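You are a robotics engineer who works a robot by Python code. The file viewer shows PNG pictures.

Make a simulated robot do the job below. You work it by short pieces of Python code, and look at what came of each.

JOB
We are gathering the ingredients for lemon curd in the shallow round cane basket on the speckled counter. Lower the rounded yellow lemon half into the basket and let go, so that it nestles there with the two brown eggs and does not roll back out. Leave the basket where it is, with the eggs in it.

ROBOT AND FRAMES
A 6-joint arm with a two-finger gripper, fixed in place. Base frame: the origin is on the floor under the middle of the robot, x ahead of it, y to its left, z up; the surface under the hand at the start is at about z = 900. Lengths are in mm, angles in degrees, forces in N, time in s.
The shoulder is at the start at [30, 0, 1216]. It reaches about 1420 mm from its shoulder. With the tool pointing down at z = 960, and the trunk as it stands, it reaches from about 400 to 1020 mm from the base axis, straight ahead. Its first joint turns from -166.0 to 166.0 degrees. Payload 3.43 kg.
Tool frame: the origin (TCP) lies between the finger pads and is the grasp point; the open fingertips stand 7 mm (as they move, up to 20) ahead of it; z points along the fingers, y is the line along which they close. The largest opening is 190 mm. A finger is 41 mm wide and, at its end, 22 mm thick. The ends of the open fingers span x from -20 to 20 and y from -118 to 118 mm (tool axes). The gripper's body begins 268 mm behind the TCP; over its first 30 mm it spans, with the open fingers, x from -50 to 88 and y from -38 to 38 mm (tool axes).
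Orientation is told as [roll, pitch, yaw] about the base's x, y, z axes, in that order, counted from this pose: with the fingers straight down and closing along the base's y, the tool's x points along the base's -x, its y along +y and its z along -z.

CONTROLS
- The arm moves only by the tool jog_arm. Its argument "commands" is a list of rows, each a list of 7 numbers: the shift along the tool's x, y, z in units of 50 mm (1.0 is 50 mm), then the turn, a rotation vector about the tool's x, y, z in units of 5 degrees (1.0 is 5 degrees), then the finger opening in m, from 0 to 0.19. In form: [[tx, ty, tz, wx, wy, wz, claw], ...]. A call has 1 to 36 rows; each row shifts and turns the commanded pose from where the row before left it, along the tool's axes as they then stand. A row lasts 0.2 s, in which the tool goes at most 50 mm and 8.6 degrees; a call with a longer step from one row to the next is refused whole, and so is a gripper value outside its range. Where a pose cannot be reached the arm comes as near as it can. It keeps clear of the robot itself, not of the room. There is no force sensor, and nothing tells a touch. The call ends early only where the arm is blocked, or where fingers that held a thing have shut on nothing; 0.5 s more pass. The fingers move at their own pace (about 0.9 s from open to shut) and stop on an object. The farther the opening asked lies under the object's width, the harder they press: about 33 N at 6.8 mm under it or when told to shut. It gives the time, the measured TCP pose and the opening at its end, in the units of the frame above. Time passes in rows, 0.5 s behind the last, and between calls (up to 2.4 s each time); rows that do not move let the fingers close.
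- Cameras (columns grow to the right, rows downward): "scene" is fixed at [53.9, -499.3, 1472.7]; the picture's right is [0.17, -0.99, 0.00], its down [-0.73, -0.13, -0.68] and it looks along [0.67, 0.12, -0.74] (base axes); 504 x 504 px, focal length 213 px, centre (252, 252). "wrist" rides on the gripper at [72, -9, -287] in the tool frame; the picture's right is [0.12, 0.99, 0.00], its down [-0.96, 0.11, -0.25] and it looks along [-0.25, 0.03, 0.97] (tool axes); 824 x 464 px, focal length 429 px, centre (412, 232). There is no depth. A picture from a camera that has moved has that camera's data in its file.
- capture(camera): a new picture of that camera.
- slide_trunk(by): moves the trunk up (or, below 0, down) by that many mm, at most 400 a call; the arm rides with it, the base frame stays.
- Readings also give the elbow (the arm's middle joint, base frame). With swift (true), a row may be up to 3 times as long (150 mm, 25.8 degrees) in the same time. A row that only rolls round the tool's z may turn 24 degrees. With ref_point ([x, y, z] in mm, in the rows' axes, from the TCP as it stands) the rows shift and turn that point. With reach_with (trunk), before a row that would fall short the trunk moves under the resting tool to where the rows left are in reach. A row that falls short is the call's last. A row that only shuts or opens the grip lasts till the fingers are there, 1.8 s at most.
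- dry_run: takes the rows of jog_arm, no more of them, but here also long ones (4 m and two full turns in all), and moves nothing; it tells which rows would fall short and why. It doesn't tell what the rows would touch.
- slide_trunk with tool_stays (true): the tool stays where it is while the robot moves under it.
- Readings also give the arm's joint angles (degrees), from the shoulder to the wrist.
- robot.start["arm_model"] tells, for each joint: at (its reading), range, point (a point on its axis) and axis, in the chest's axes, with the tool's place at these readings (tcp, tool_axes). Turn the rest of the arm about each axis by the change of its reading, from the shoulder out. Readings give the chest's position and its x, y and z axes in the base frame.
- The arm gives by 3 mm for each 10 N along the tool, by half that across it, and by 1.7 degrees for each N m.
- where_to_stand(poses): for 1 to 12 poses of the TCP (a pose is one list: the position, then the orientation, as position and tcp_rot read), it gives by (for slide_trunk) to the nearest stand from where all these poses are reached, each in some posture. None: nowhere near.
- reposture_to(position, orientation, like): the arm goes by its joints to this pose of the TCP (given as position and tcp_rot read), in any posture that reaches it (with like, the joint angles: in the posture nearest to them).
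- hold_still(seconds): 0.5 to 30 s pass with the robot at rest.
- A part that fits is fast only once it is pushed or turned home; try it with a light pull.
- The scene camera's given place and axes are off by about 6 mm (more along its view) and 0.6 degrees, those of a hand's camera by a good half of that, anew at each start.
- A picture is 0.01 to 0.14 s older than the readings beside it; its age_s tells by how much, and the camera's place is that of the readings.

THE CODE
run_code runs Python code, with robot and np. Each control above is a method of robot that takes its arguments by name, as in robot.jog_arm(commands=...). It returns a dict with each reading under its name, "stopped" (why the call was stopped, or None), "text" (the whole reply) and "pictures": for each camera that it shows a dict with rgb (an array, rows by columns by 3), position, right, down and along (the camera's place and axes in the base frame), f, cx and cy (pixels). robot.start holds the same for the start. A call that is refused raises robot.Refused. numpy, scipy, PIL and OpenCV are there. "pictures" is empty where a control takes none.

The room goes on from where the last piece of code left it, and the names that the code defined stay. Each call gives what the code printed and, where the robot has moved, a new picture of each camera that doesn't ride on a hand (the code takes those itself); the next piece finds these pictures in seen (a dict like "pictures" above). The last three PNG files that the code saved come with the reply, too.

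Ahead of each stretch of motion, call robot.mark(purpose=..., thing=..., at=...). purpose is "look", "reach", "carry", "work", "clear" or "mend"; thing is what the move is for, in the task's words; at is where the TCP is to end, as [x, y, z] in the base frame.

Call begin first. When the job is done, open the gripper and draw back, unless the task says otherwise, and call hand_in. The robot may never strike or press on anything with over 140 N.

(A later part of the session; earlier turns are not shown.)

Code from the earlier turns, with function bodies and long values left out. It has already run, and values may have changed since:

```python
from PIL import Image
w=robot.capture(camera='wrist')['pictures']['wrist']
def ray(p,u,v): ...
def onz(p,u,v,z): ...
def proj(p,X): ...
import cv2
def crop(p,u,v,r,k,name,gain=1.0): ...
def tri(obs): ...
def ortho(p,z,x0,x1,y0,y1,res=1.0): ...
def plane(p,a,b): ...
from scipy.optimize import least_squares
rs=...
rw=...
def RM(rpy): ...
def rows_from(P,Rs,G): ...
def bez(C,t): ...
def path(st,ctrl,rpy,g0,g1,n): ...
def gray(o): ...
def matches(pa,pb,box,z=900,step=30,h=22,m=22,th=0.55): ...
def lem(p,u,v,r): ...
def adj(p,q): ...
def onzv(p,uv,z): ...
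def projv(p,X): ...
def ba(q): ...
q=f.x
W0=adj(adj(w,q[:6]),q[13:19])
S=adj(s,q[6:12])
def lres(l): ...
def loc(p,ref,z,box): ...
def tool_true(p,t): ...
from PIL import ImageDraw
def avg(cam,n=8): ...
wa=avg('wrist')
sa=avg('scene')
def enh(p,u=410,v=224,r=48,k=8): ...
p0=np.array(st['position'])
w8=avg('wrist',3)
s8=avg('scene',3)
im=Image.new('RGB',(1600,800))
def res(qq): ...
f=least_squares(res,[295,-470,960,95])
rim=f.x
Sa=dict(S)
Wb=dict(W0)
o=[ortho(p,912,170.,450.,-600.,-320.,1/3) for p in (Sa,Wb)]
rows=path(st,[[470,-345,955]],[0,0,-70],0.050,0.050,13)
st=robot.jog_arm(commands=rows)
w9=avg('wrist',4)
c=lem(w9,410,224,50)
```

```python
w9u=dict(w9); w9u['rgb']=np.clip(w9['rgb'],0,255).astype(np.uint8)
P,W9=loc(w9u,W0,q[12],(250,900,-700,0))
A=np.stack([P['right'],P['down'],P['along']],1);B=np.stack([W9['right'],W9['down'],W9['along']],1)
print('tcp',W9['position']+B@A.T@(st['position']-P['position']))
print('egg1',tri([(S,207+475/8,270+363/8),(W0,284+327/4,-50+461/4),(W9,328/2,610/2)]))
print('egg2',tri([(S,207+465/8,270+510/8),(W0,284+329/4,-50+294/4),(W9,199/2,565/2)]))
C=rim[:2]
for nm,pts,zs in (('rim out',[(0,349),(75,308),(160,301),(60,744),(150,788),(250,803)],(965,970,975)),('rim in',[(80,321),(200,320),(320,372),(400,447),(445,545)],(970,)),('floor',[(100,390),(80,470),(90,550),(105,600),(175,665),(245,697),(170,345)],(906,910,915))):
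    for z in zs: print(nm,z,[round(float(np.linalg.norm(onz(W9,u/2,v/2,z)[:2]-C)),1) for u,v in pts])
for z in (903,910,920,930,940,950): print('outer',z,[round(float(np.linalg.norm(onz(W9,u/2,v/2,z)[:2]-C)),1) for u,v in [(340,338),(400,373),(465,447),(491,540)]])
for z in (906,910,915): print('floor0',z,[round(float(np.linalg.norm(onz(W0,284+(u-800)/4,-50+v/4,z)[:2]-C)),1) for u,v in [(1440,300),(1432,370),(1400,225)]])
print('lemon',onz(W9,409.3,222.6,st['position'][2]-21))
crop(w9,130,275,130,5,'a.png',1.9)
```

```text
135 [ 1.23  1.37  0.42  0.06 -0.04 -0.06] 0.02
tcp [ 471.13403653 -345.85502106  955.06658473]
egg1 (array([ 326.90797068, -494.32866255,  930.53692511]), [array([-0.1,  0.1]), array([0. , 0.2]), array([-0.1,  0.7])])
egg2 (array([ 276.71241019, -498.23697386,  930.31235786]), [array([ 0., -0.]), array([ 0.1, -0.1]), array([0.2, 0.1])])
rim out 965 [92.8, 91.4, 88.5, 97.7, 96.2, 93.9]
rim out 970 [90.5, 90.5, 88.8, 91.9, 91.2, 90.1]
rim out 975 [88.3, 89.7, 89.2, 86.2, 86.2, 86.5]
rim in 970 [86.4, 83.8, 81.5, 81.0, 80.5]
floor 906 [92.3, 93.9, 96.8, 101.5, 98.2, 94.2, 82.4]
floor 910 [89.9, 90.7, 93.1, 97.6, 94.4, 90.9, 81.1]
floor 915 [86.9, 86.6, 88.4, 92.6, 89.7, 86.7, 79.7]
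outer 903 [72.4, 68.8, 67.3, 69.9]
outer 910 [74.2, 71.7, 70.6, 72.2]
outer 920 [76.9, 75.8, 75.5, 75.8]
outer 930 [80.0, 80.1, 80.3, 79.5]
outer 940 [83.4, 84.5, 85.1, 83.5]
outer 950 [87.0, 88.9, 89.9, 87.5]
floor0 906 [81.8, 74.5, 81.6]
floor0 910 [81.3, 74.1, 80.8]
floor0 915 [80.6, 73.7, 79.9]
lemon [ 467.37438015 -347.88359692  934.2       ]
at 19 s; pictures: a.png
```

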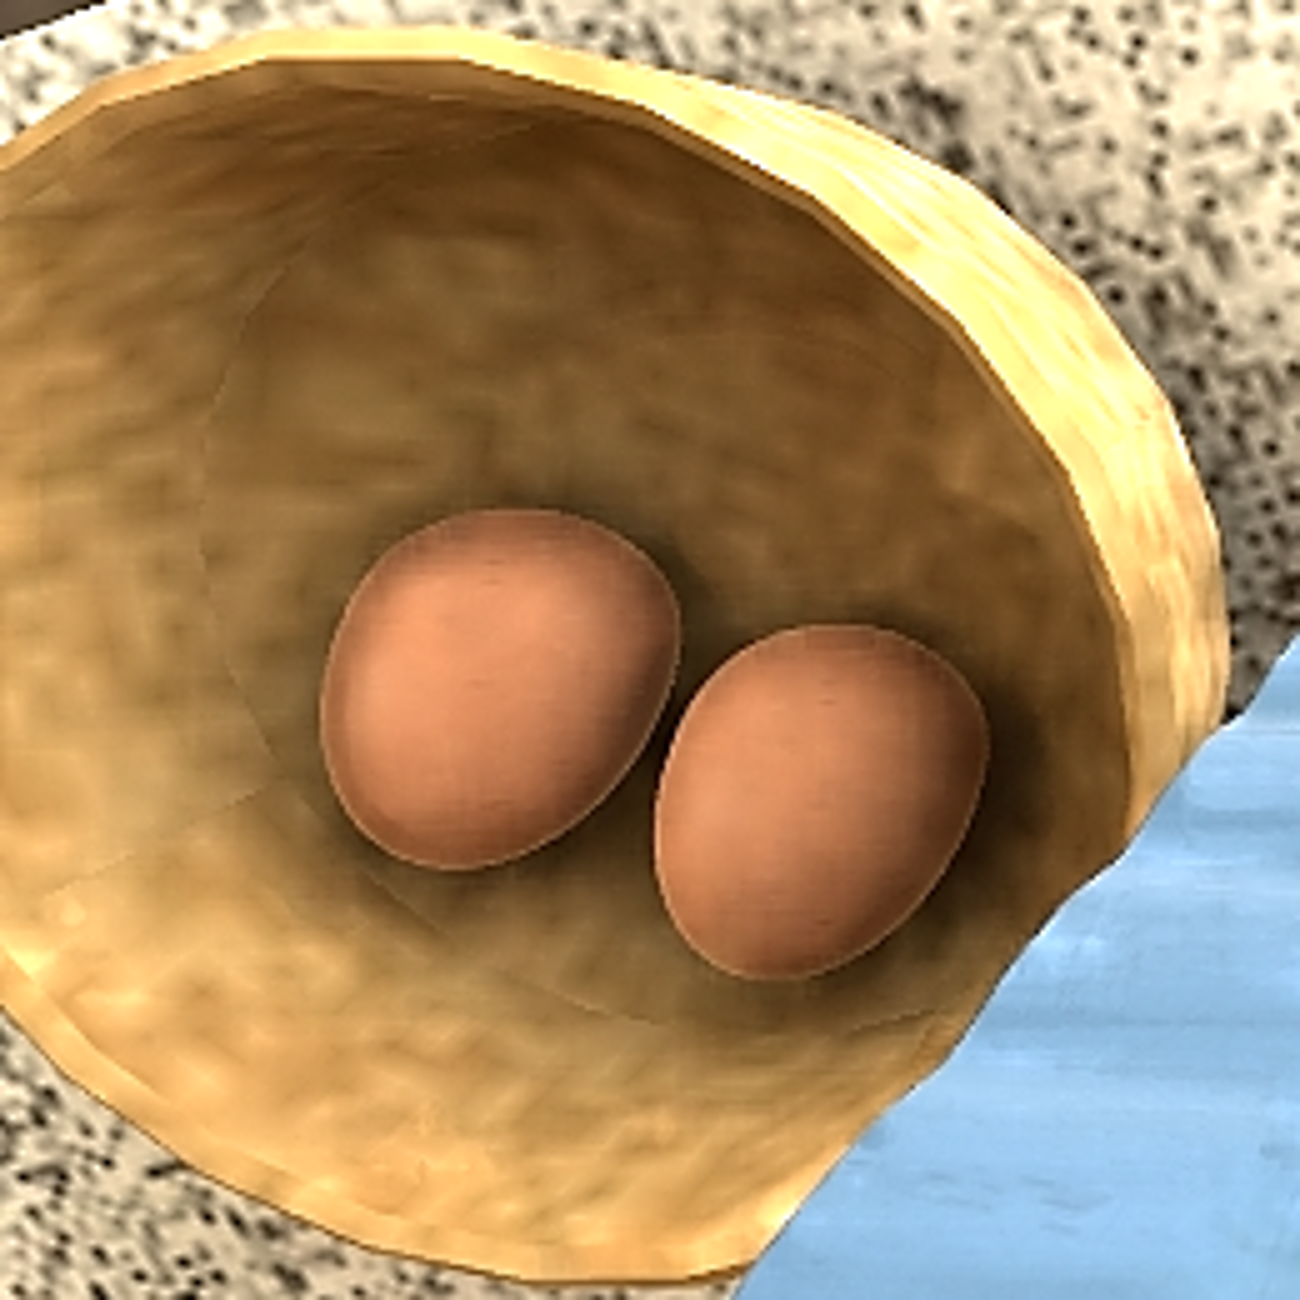

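```python
rp=[0,8,-86]
ctrl=[[455,-353,1050],[340,-418,1045],[299,-440.5,1040],[299,-440.5,995]]
for x in np.linspace(0,1,11):
    b=bez([st['position']]+ctrl,x); print(np.round(b),round(float(np.linalg.norm(b[:2]-C))))
rows=path(st,ctrl,rp,0.050,0.050,14)
d=robot.dry_run(commands=rows+[[0.15,0,0.9,0,0,0,0.05],[0,0,0.3,0,0,0,0.05]]); print(d['text'])
if 'every row is in reach' in d['text']:
    st=robot.jog_arm(commands=rows); print(st['text']); st10=st
    w10=avg('wrist',4)
    Image.fromarray(np.clip(w10['rgb']*1.3,0,255).astype(np.uint8)).resize((1648,928),Image.BICUBIC).save('w.png')
    crop(avg('scene',3),250,310,60,8,'s.png',1.5)
```

```text
[ 470. -345.  955.] 211
[ 458. -351.  988.] 198
[ 439. -362. 1010.] 176
[ 415. -376. 1025.] 149
[ 389. -390. 1033.] 120
[ 364. -404. 1036.] 92
[ 342. -417. 1035.] 68
[ 323. -427. 1031.] 49
[ 310. -435. 1022.] 38
[ 302. -439. 1011.] 32
[ 299. -440.  995.] 31
every row is in reach
time_s: 22.4
position: [297.3, -438.5, 994.1]
tcp_rot: [-0.1, 7.9, -86.1]
finger_gap: 51.3
joint angles: [61.4, 23.4, 0.0, 119.1, 4.7, 44.7, 21.1]
elbow: [158.2, -235.9, 1720.7]
joints allow a turn about the tool's z of: [150.0, -190.0]
trunk travel left (down, up): [-193.0, 247.0]
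chest position: [0.7, 0.2, 1214.6]
chest axes: [[1.0, 0.0, -0.0005], [0.0, 1.0, -0.0001], [0.0005, 0.0001, 1.0]]
at 22 s; pictures: scene, w.png, s.png
```

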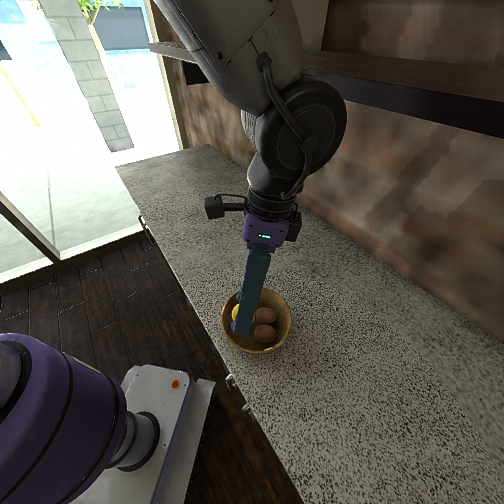

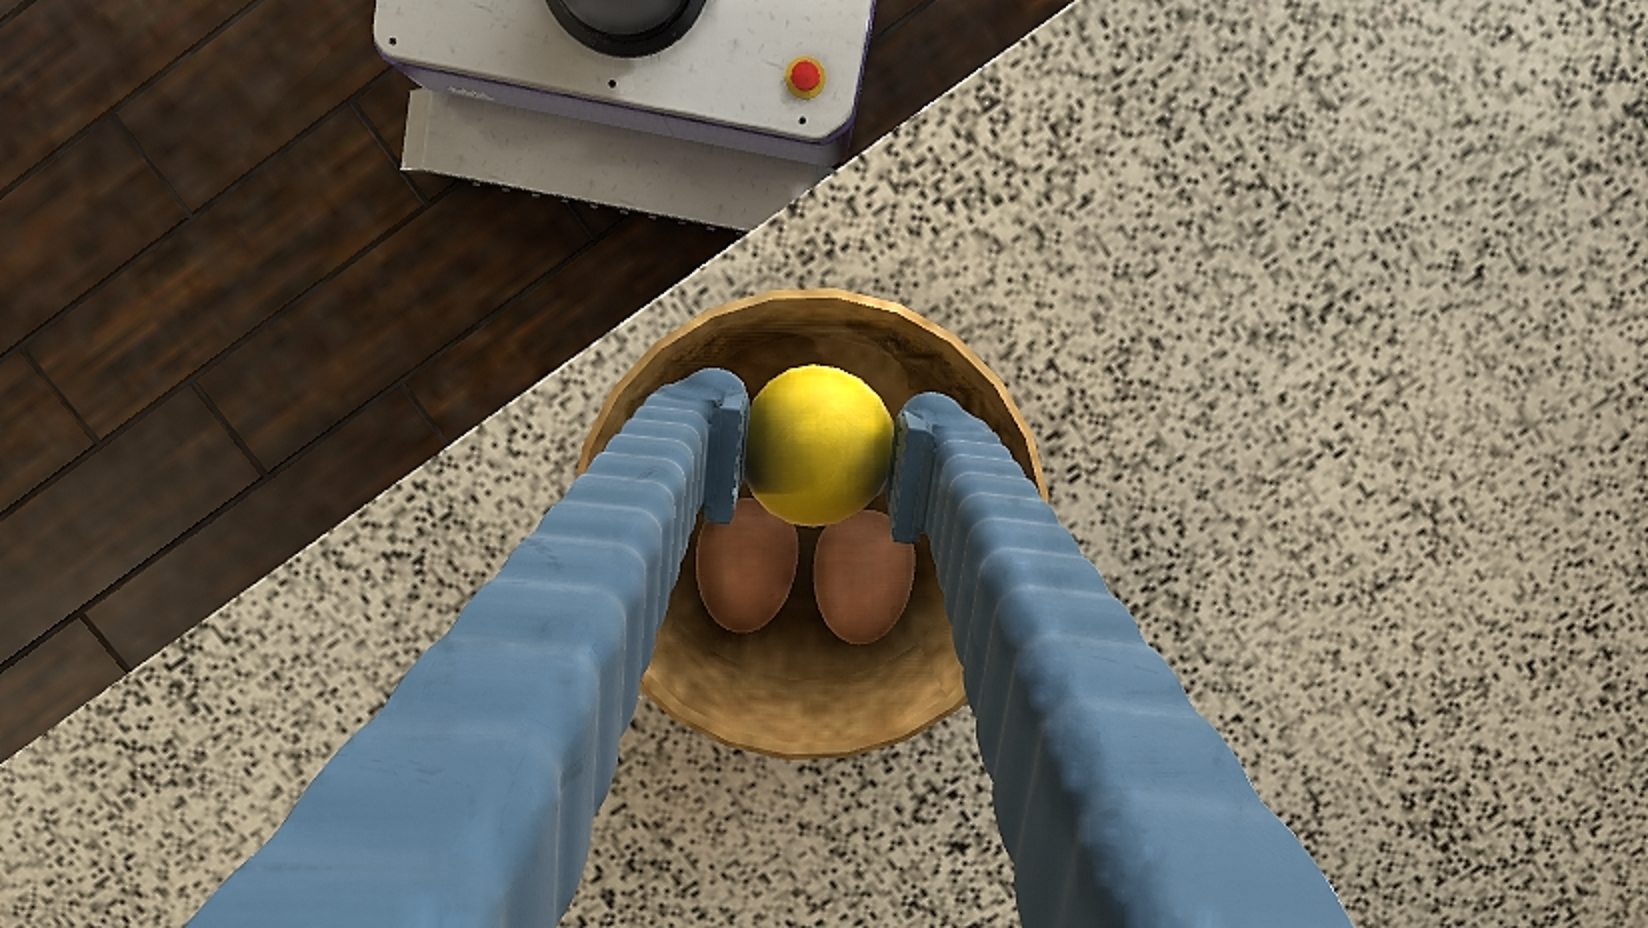

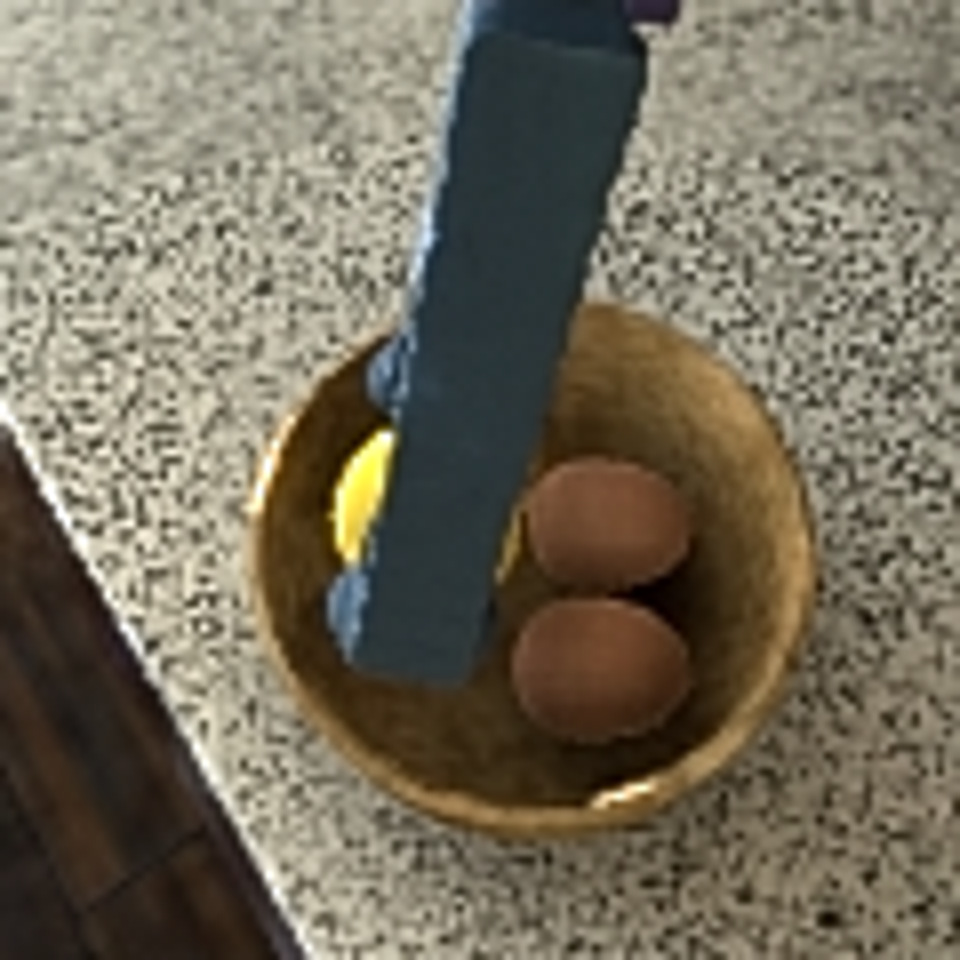

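```python
def u8(p):
    r=dict(p); r['rgb']=np.clip(p['rgb'],0,255).astype(np.uint8); return r
def true2(p,t):
    P,Q=loc(u8(p),W0,q[12],(150,800,-900,-100))
    A=np.stack([P['right'],P['down'],P['along']],1);B=np.stack([Q['right'],Q['down'],Q['along']],1)
    return Q,Q['position']+B@A.T@(t['position']-P['position']),B@A.T@RM(t['tcp_rot'])
W10,T,R=true2(w10,st); print(T)
o,d=ray(W10,409.3,222.6); Lc=o+d*319; print('lemon',Lc,Lc[:2]-C,R.T@(Lc-T))
for sx in(-1,1):
    for sy in(-1,1):
        for yy in (26,48):
            X=T+R@np.array([-1.5+20.5*sx,-2.2+yy*sy,16]); print(sx,sy,yy,np.round(X[:2]-C,1),round(X[2],1),round(float(np.linalg.norm(X[:2]-C)),1))
print('rim',[round(float(np.linalg.norm(onz(W10,u/2,v/2,970)[:2]-C)),1) for u,v in [(579,465),(650,350),(810,289),(960,340),(1045,480),(965,705),(810,758),(645,695)]])
print('egg ends',onz(W10,752/2,498/2,930)[:2]-C,onz(W10,870/2,509/2,930)[:2]-C)
print('egg width',np.linalg.norm(onz(W10,814/2,575/2,930)-onz(W10,915/2,570/2,930)))
```

```text
128 [ 1.81  2.06  1.1   0.08 -0.07  0.04] 0.02
[ 299.06630026 -439.93816418  993.224425  ]
lemon [ 296.71553041 -439.01531163  970.69464873] [-3.41553936 31.96784454] [-2.0558445  -2.21657023 22.46908397]
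-1 -1 26 [-27.9   9.6] 974.4 29.5
-1 -1 48 [-49.9   8.1] 974.5 50.5
-1 1 26 [23.9 13.1] 974.3 27.3
-1 1 48 [45.9 14.6] 974.2 48.2
1 -1 26 [-30.7  50.1] 980.1 58.8
1 -1 48 [-52.6  48.6] 980.2 71.6
1 1 26 [21.2 53.6] 979.9 57.7
1 1 48 [43.2 55.1] 979.9 70.0
rim [90.0, 89.5, 89.2, 89.4, 89.5, 90.8, 90.0, 90.7]
egg ends [-25.82414477   1.31662113] [24.03863205  5.66674724]
egg width 43.173815082347396
at 22 s; pictures: none, as the robot has not moved
```

```python
tgt=np.array(st['position'])+[1.5,-0.7,-53]
robot.mark(purpose='carry',thing='lemon half',at=[float(x) for x in tgt])
rows=path(st,[tgt+[0,0,14],tgt],st['tcp_rot'],0.050,0.050,7)
st=robot.jog_arm(commands=rows); print(st['text']); st11=st
w11=avg('wrist',4)
W11,T,R=true2(w11,st); print(T)
c=lem(w11,410,224,44);print(c.min(0),c.max(0))
def overlay(Q,p,name):
    u,v,r,k=412,250,170,3
    a=crop(p,u,v,r,k,None,1.5); d=ImageDraw.Draw(a)
    aa=np.linspace(0,2*np.pi,80); X=np.stack([C[0]+89.7*np.cos(aa),C[1]+89.7*np.sin(aa),970+0*aa],1)
    d.line([tuple(x) for x in (projv(Q,X)-[u-r,v-r])*k],fill=(0,255,255))
    for e in ([326.9,-494.3,930.5],[276.7,-498.2,930.3]):
        x,y=(proj(Q,e)-[u-r,v-r])*k; d.ellipse((x-3,y-3,x+3,y+3),fill=(0,255,255))
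    a.save(name)
overlay(W11,w11,'w.png'); crop(avg('scene',3),250,310,60,8,'s.png',1.5)
```

```text
time_s: 24.0
position: [298.0, -441.6, 943.1]
tcp_rot: [0.0, 7.9, -86.1]
finger_gap: 50.6
joint angles: [61.4, 27.7, 0.0, 120.9, 5.4, 38.6, 20.3]
elbow: [177.5, -269.2, 1699.3]
joints allow a turn about the tool's z of: [150.0, -190.0]
trunk travel left (down, up): [-193.0, 247.0]
chest position: [0.5, -0.1, 1214.6]
chest axes: [[1.0, 0.0, -0.0003], [0.0, 1.0, 0.0001], [0.0003, -0.0001, 1.0]]
89 [ 1.36  1.81  0.16 -0.   -0.17 -0.15] 0.03
[ 298.75668741 -443.29612277  943.1526139 ]
[373.58333333 181.75      ] [445.58333333 262.58333333]
at 24 s; pictures: scene, w.png, s.png
```

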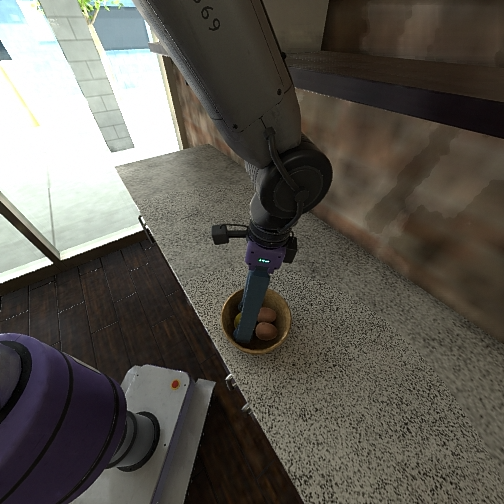

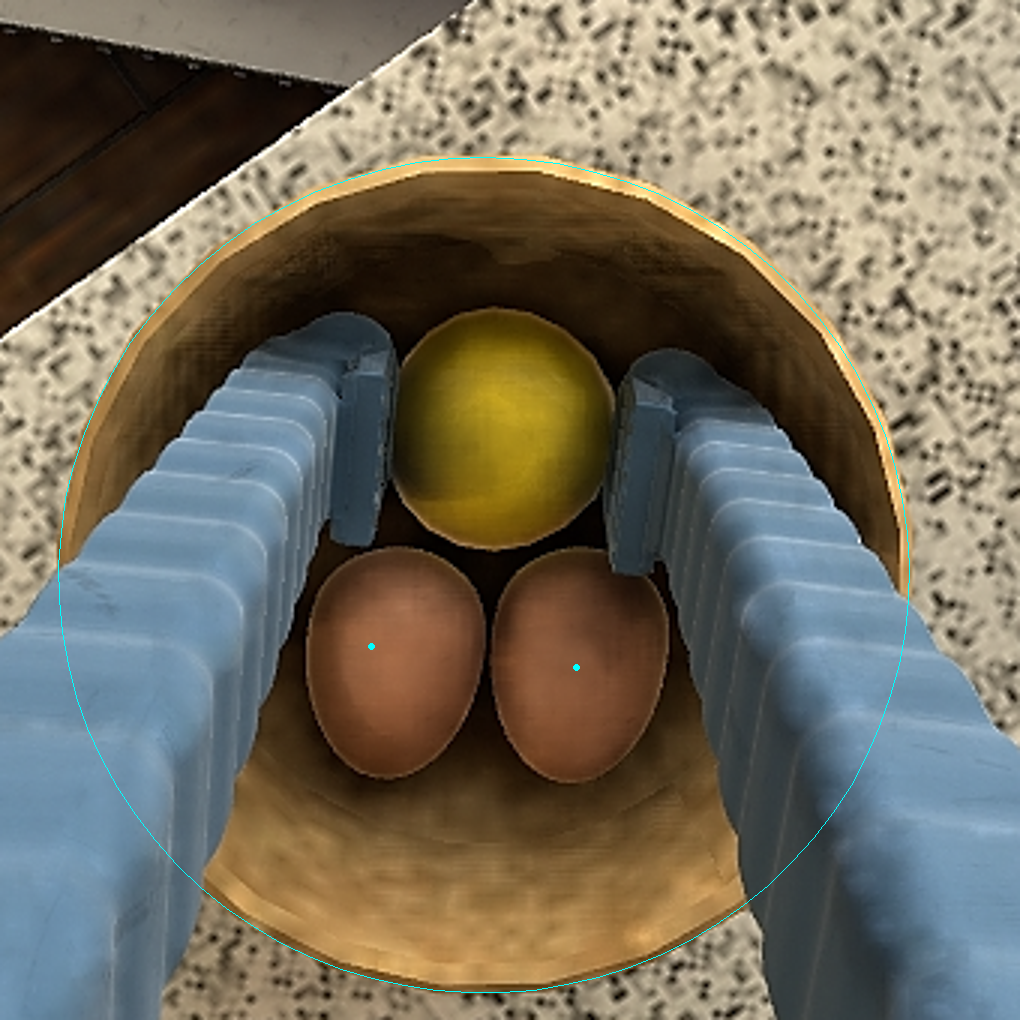

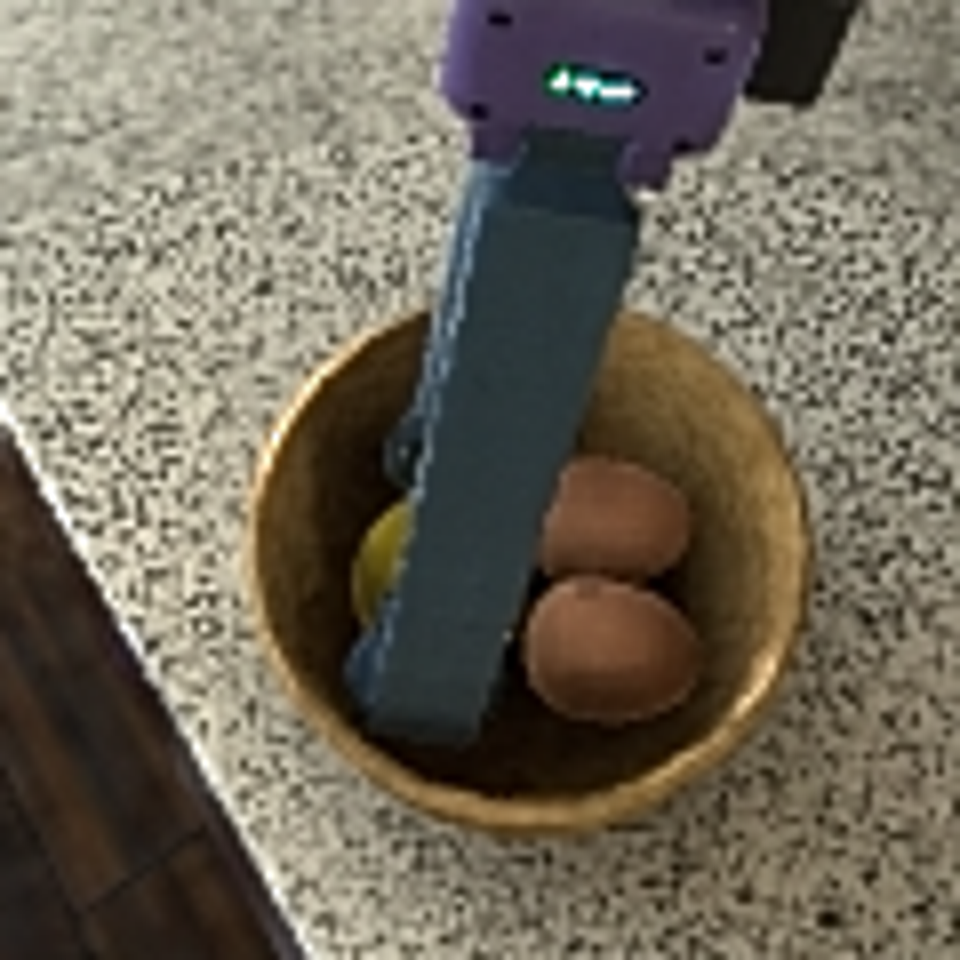

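```python
p0=np.array(st['position']); end=p0+[0,0,170]
robot.mark(purpose='clear',thing='lemon half',at=[float(x) for x in end])
up=path(st,[p0+[0,0,30],end],st['tcp_rot'],0.059,0.059,9)
for r,g in zip(up,(0.059,0.059,0.063,0.063,0.070,0.085,0.10,0.11,0.11)): r[6]=g
rows=[[0,0,0,0,0,0,0.055],[0,0,-0.02,0,0,0,0.059],[0,0,-0.02,0,0,0,0.059]]+up
st=robot.jog_arm(commands=rows); print(st['text'])
w12=avg('wrist',4)
W12,T,R=true2(w12,st)
overlay(W12,w12,'w.png'); s12=avg('scene',3); crop(s12,250,310,60,8,'s.png',1.5)
```

```text
time_s: 27.5
position: [299.6, -440.9, 1115.6]
tcp_rot: [-0.3, 7.9, -86.2]
finger_gap: 109.8
joint angles: [61.0, 15.8, 0.0, 111.7, 3.5, 59.8, 23.2]
elbow: [127.3, -173.8, 1753.6]
joints allow a turn about the tool's z of: [150.0, -190.0]
trunk travel left (down, up): [-193.0, 247.0]
chest position: [0.5, 0.0, 1214.5]
chest axes: [[1.0, 0.0, -0.0004], [0.0, 1.0, 0.0001], [0.0004, -0.0001, 1.0]]
220 [ 1.68  1.81  1.08 -0.05 -0.01 -0.01] 0.02
at 28 s; pictures: scene, w.png, s.png
```

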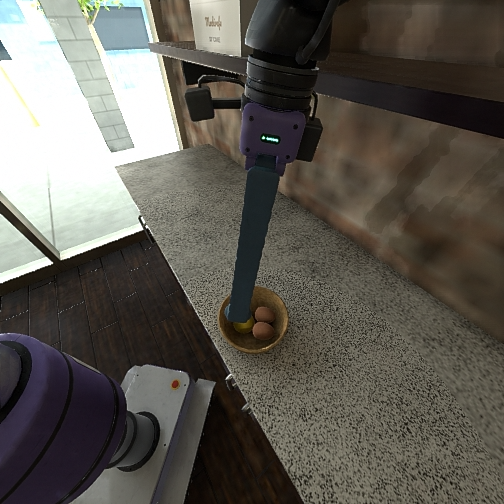

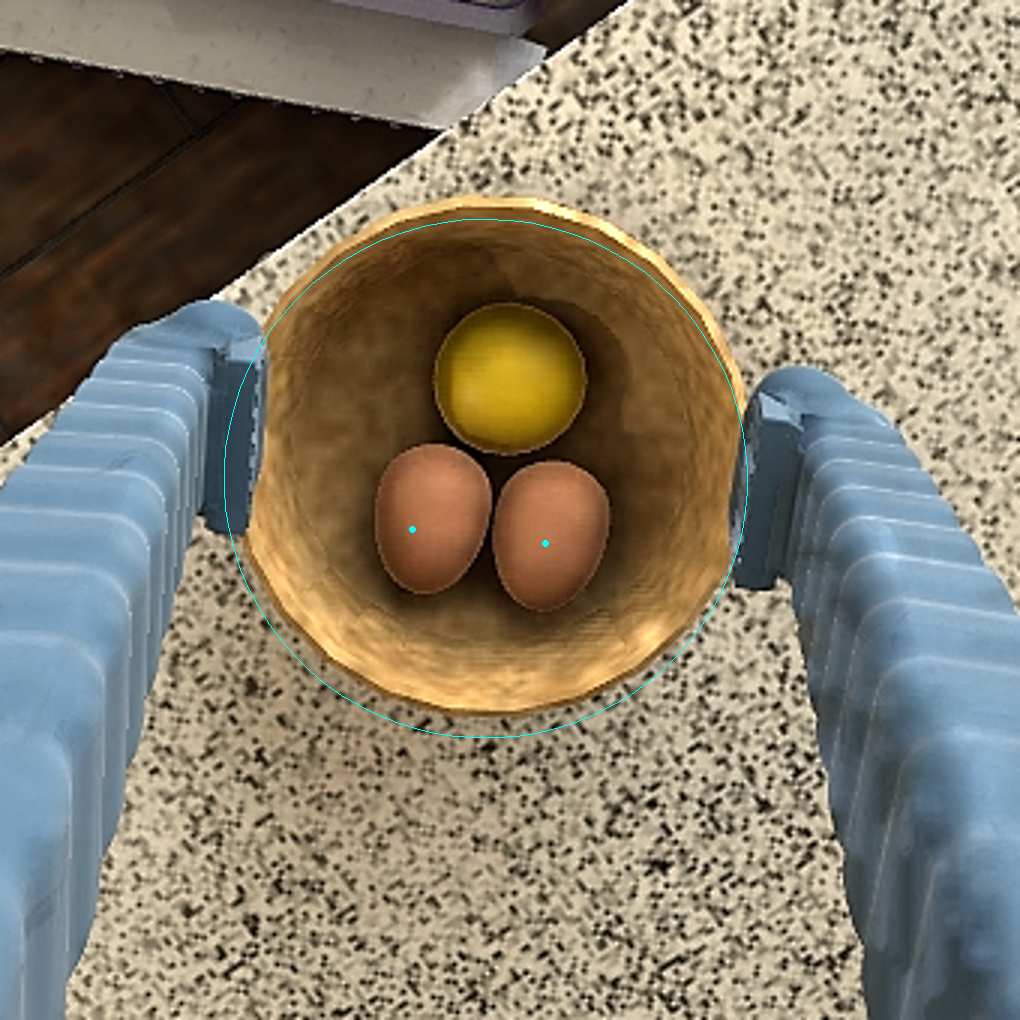

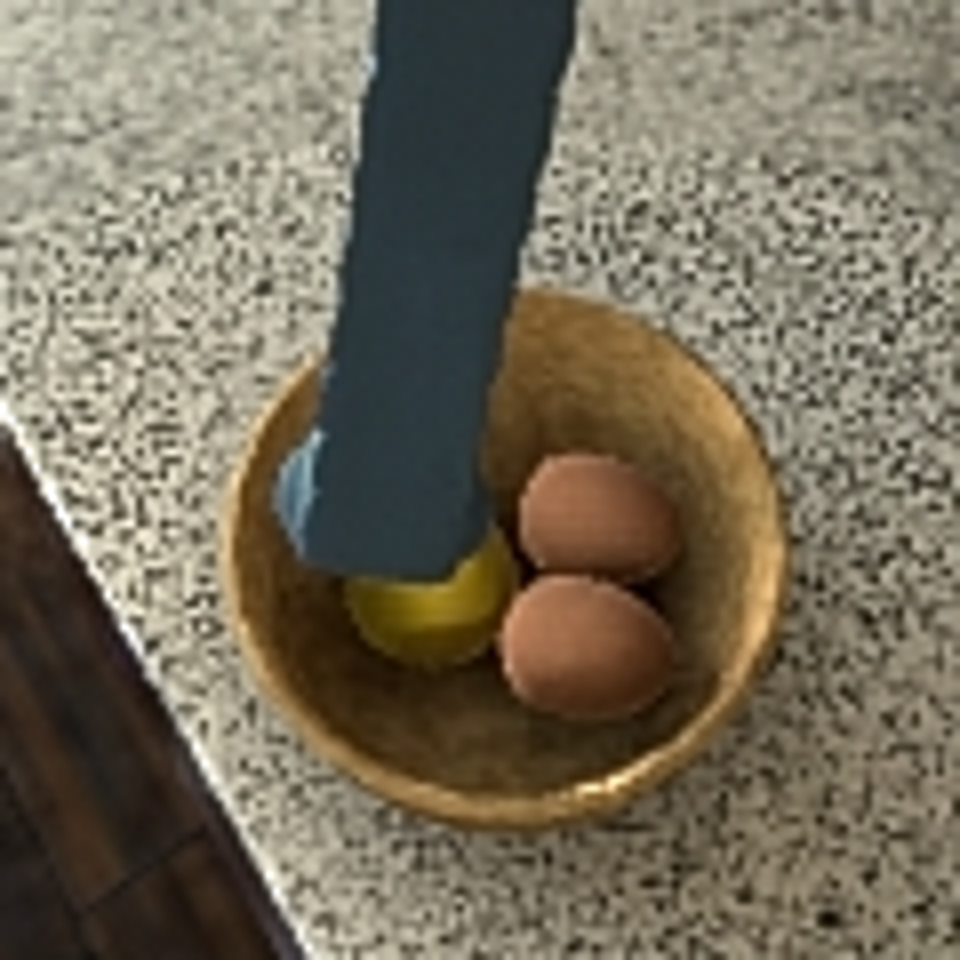

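```python
robot.hold_still(seconds=1.0)
w13=avg('wrist',4)
for p in (w12,w13): print(cv2.fitEllipse(lem(p,412,206,30).astype(np.float32)))
print('diff',np.abs(w13['rgb'][170:290,360:450]-w12['rgb'][170:290,360:450]).mean())
pts=[(242+u/3,80+v/3) for u,v in [(495,197),(640,242),(742,385),(690,635),(600,695),(495,717),(340,668),(246,548),(320,262)]]
X=np.array([onz(W12,u,v,970)[:2] for u,v in pts])
f=least_squares(lambda a:np.linalg.norm(X-a[:2],axis=1)-a[2],[300,-465,89]); print(f.x,f.x[:2]-C)
crop(w13,412,232,100,5,'w.png',1.4)
```

```text
((413.11669921875, 203.27951049804688), (62.82708740234375, 72.24676513671875), 106.14824676513672)
((413.5895690917969, 202.62677001953125), (61.4299430847168, 72.05615997314453), 110.38009643554688)
diff 1.0515895
[ 301.23600529 -463.51054809   89.67785805] [1.10493552 7.47260808]
at 29 s; pictures: scene, w.png
```

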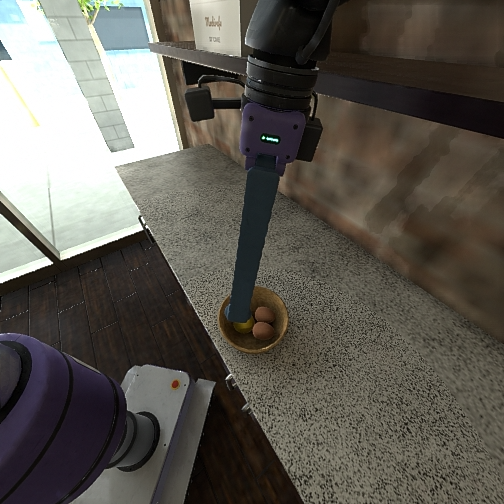

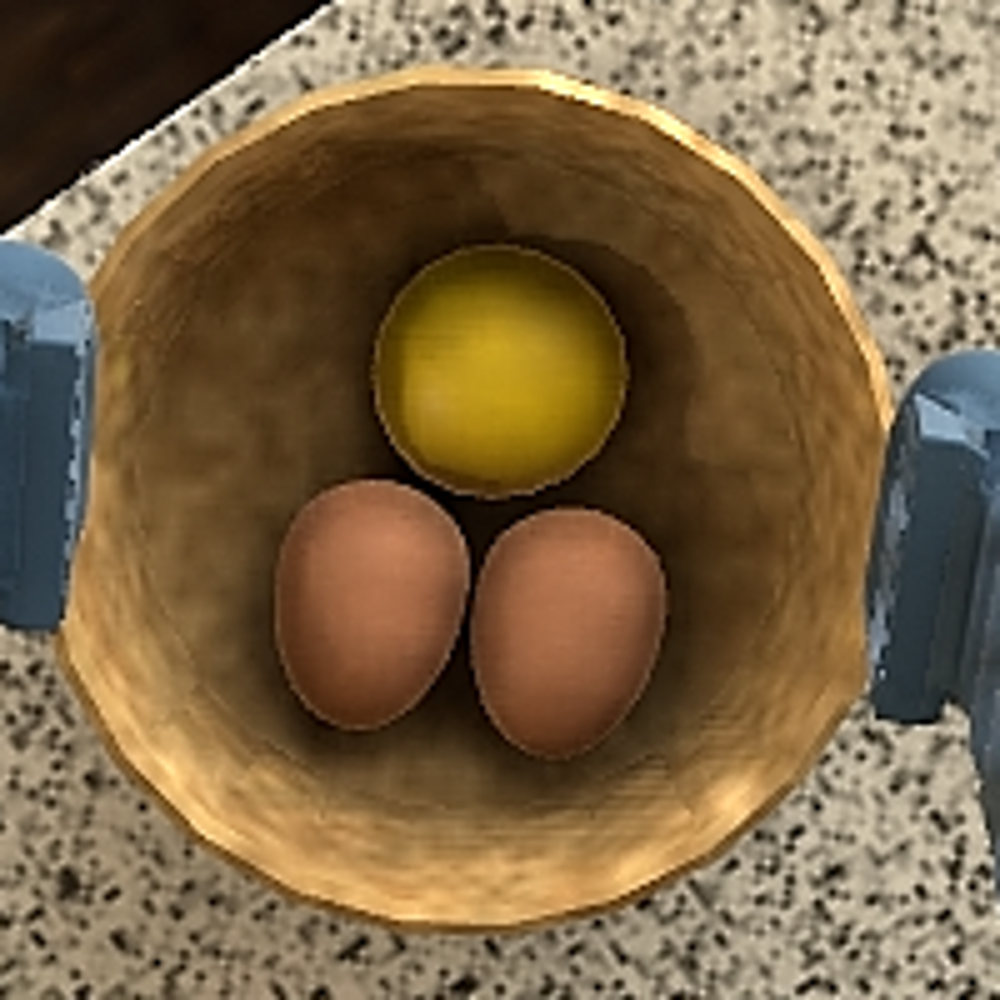

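Request:
hand_in()

```text
Handed in.
```

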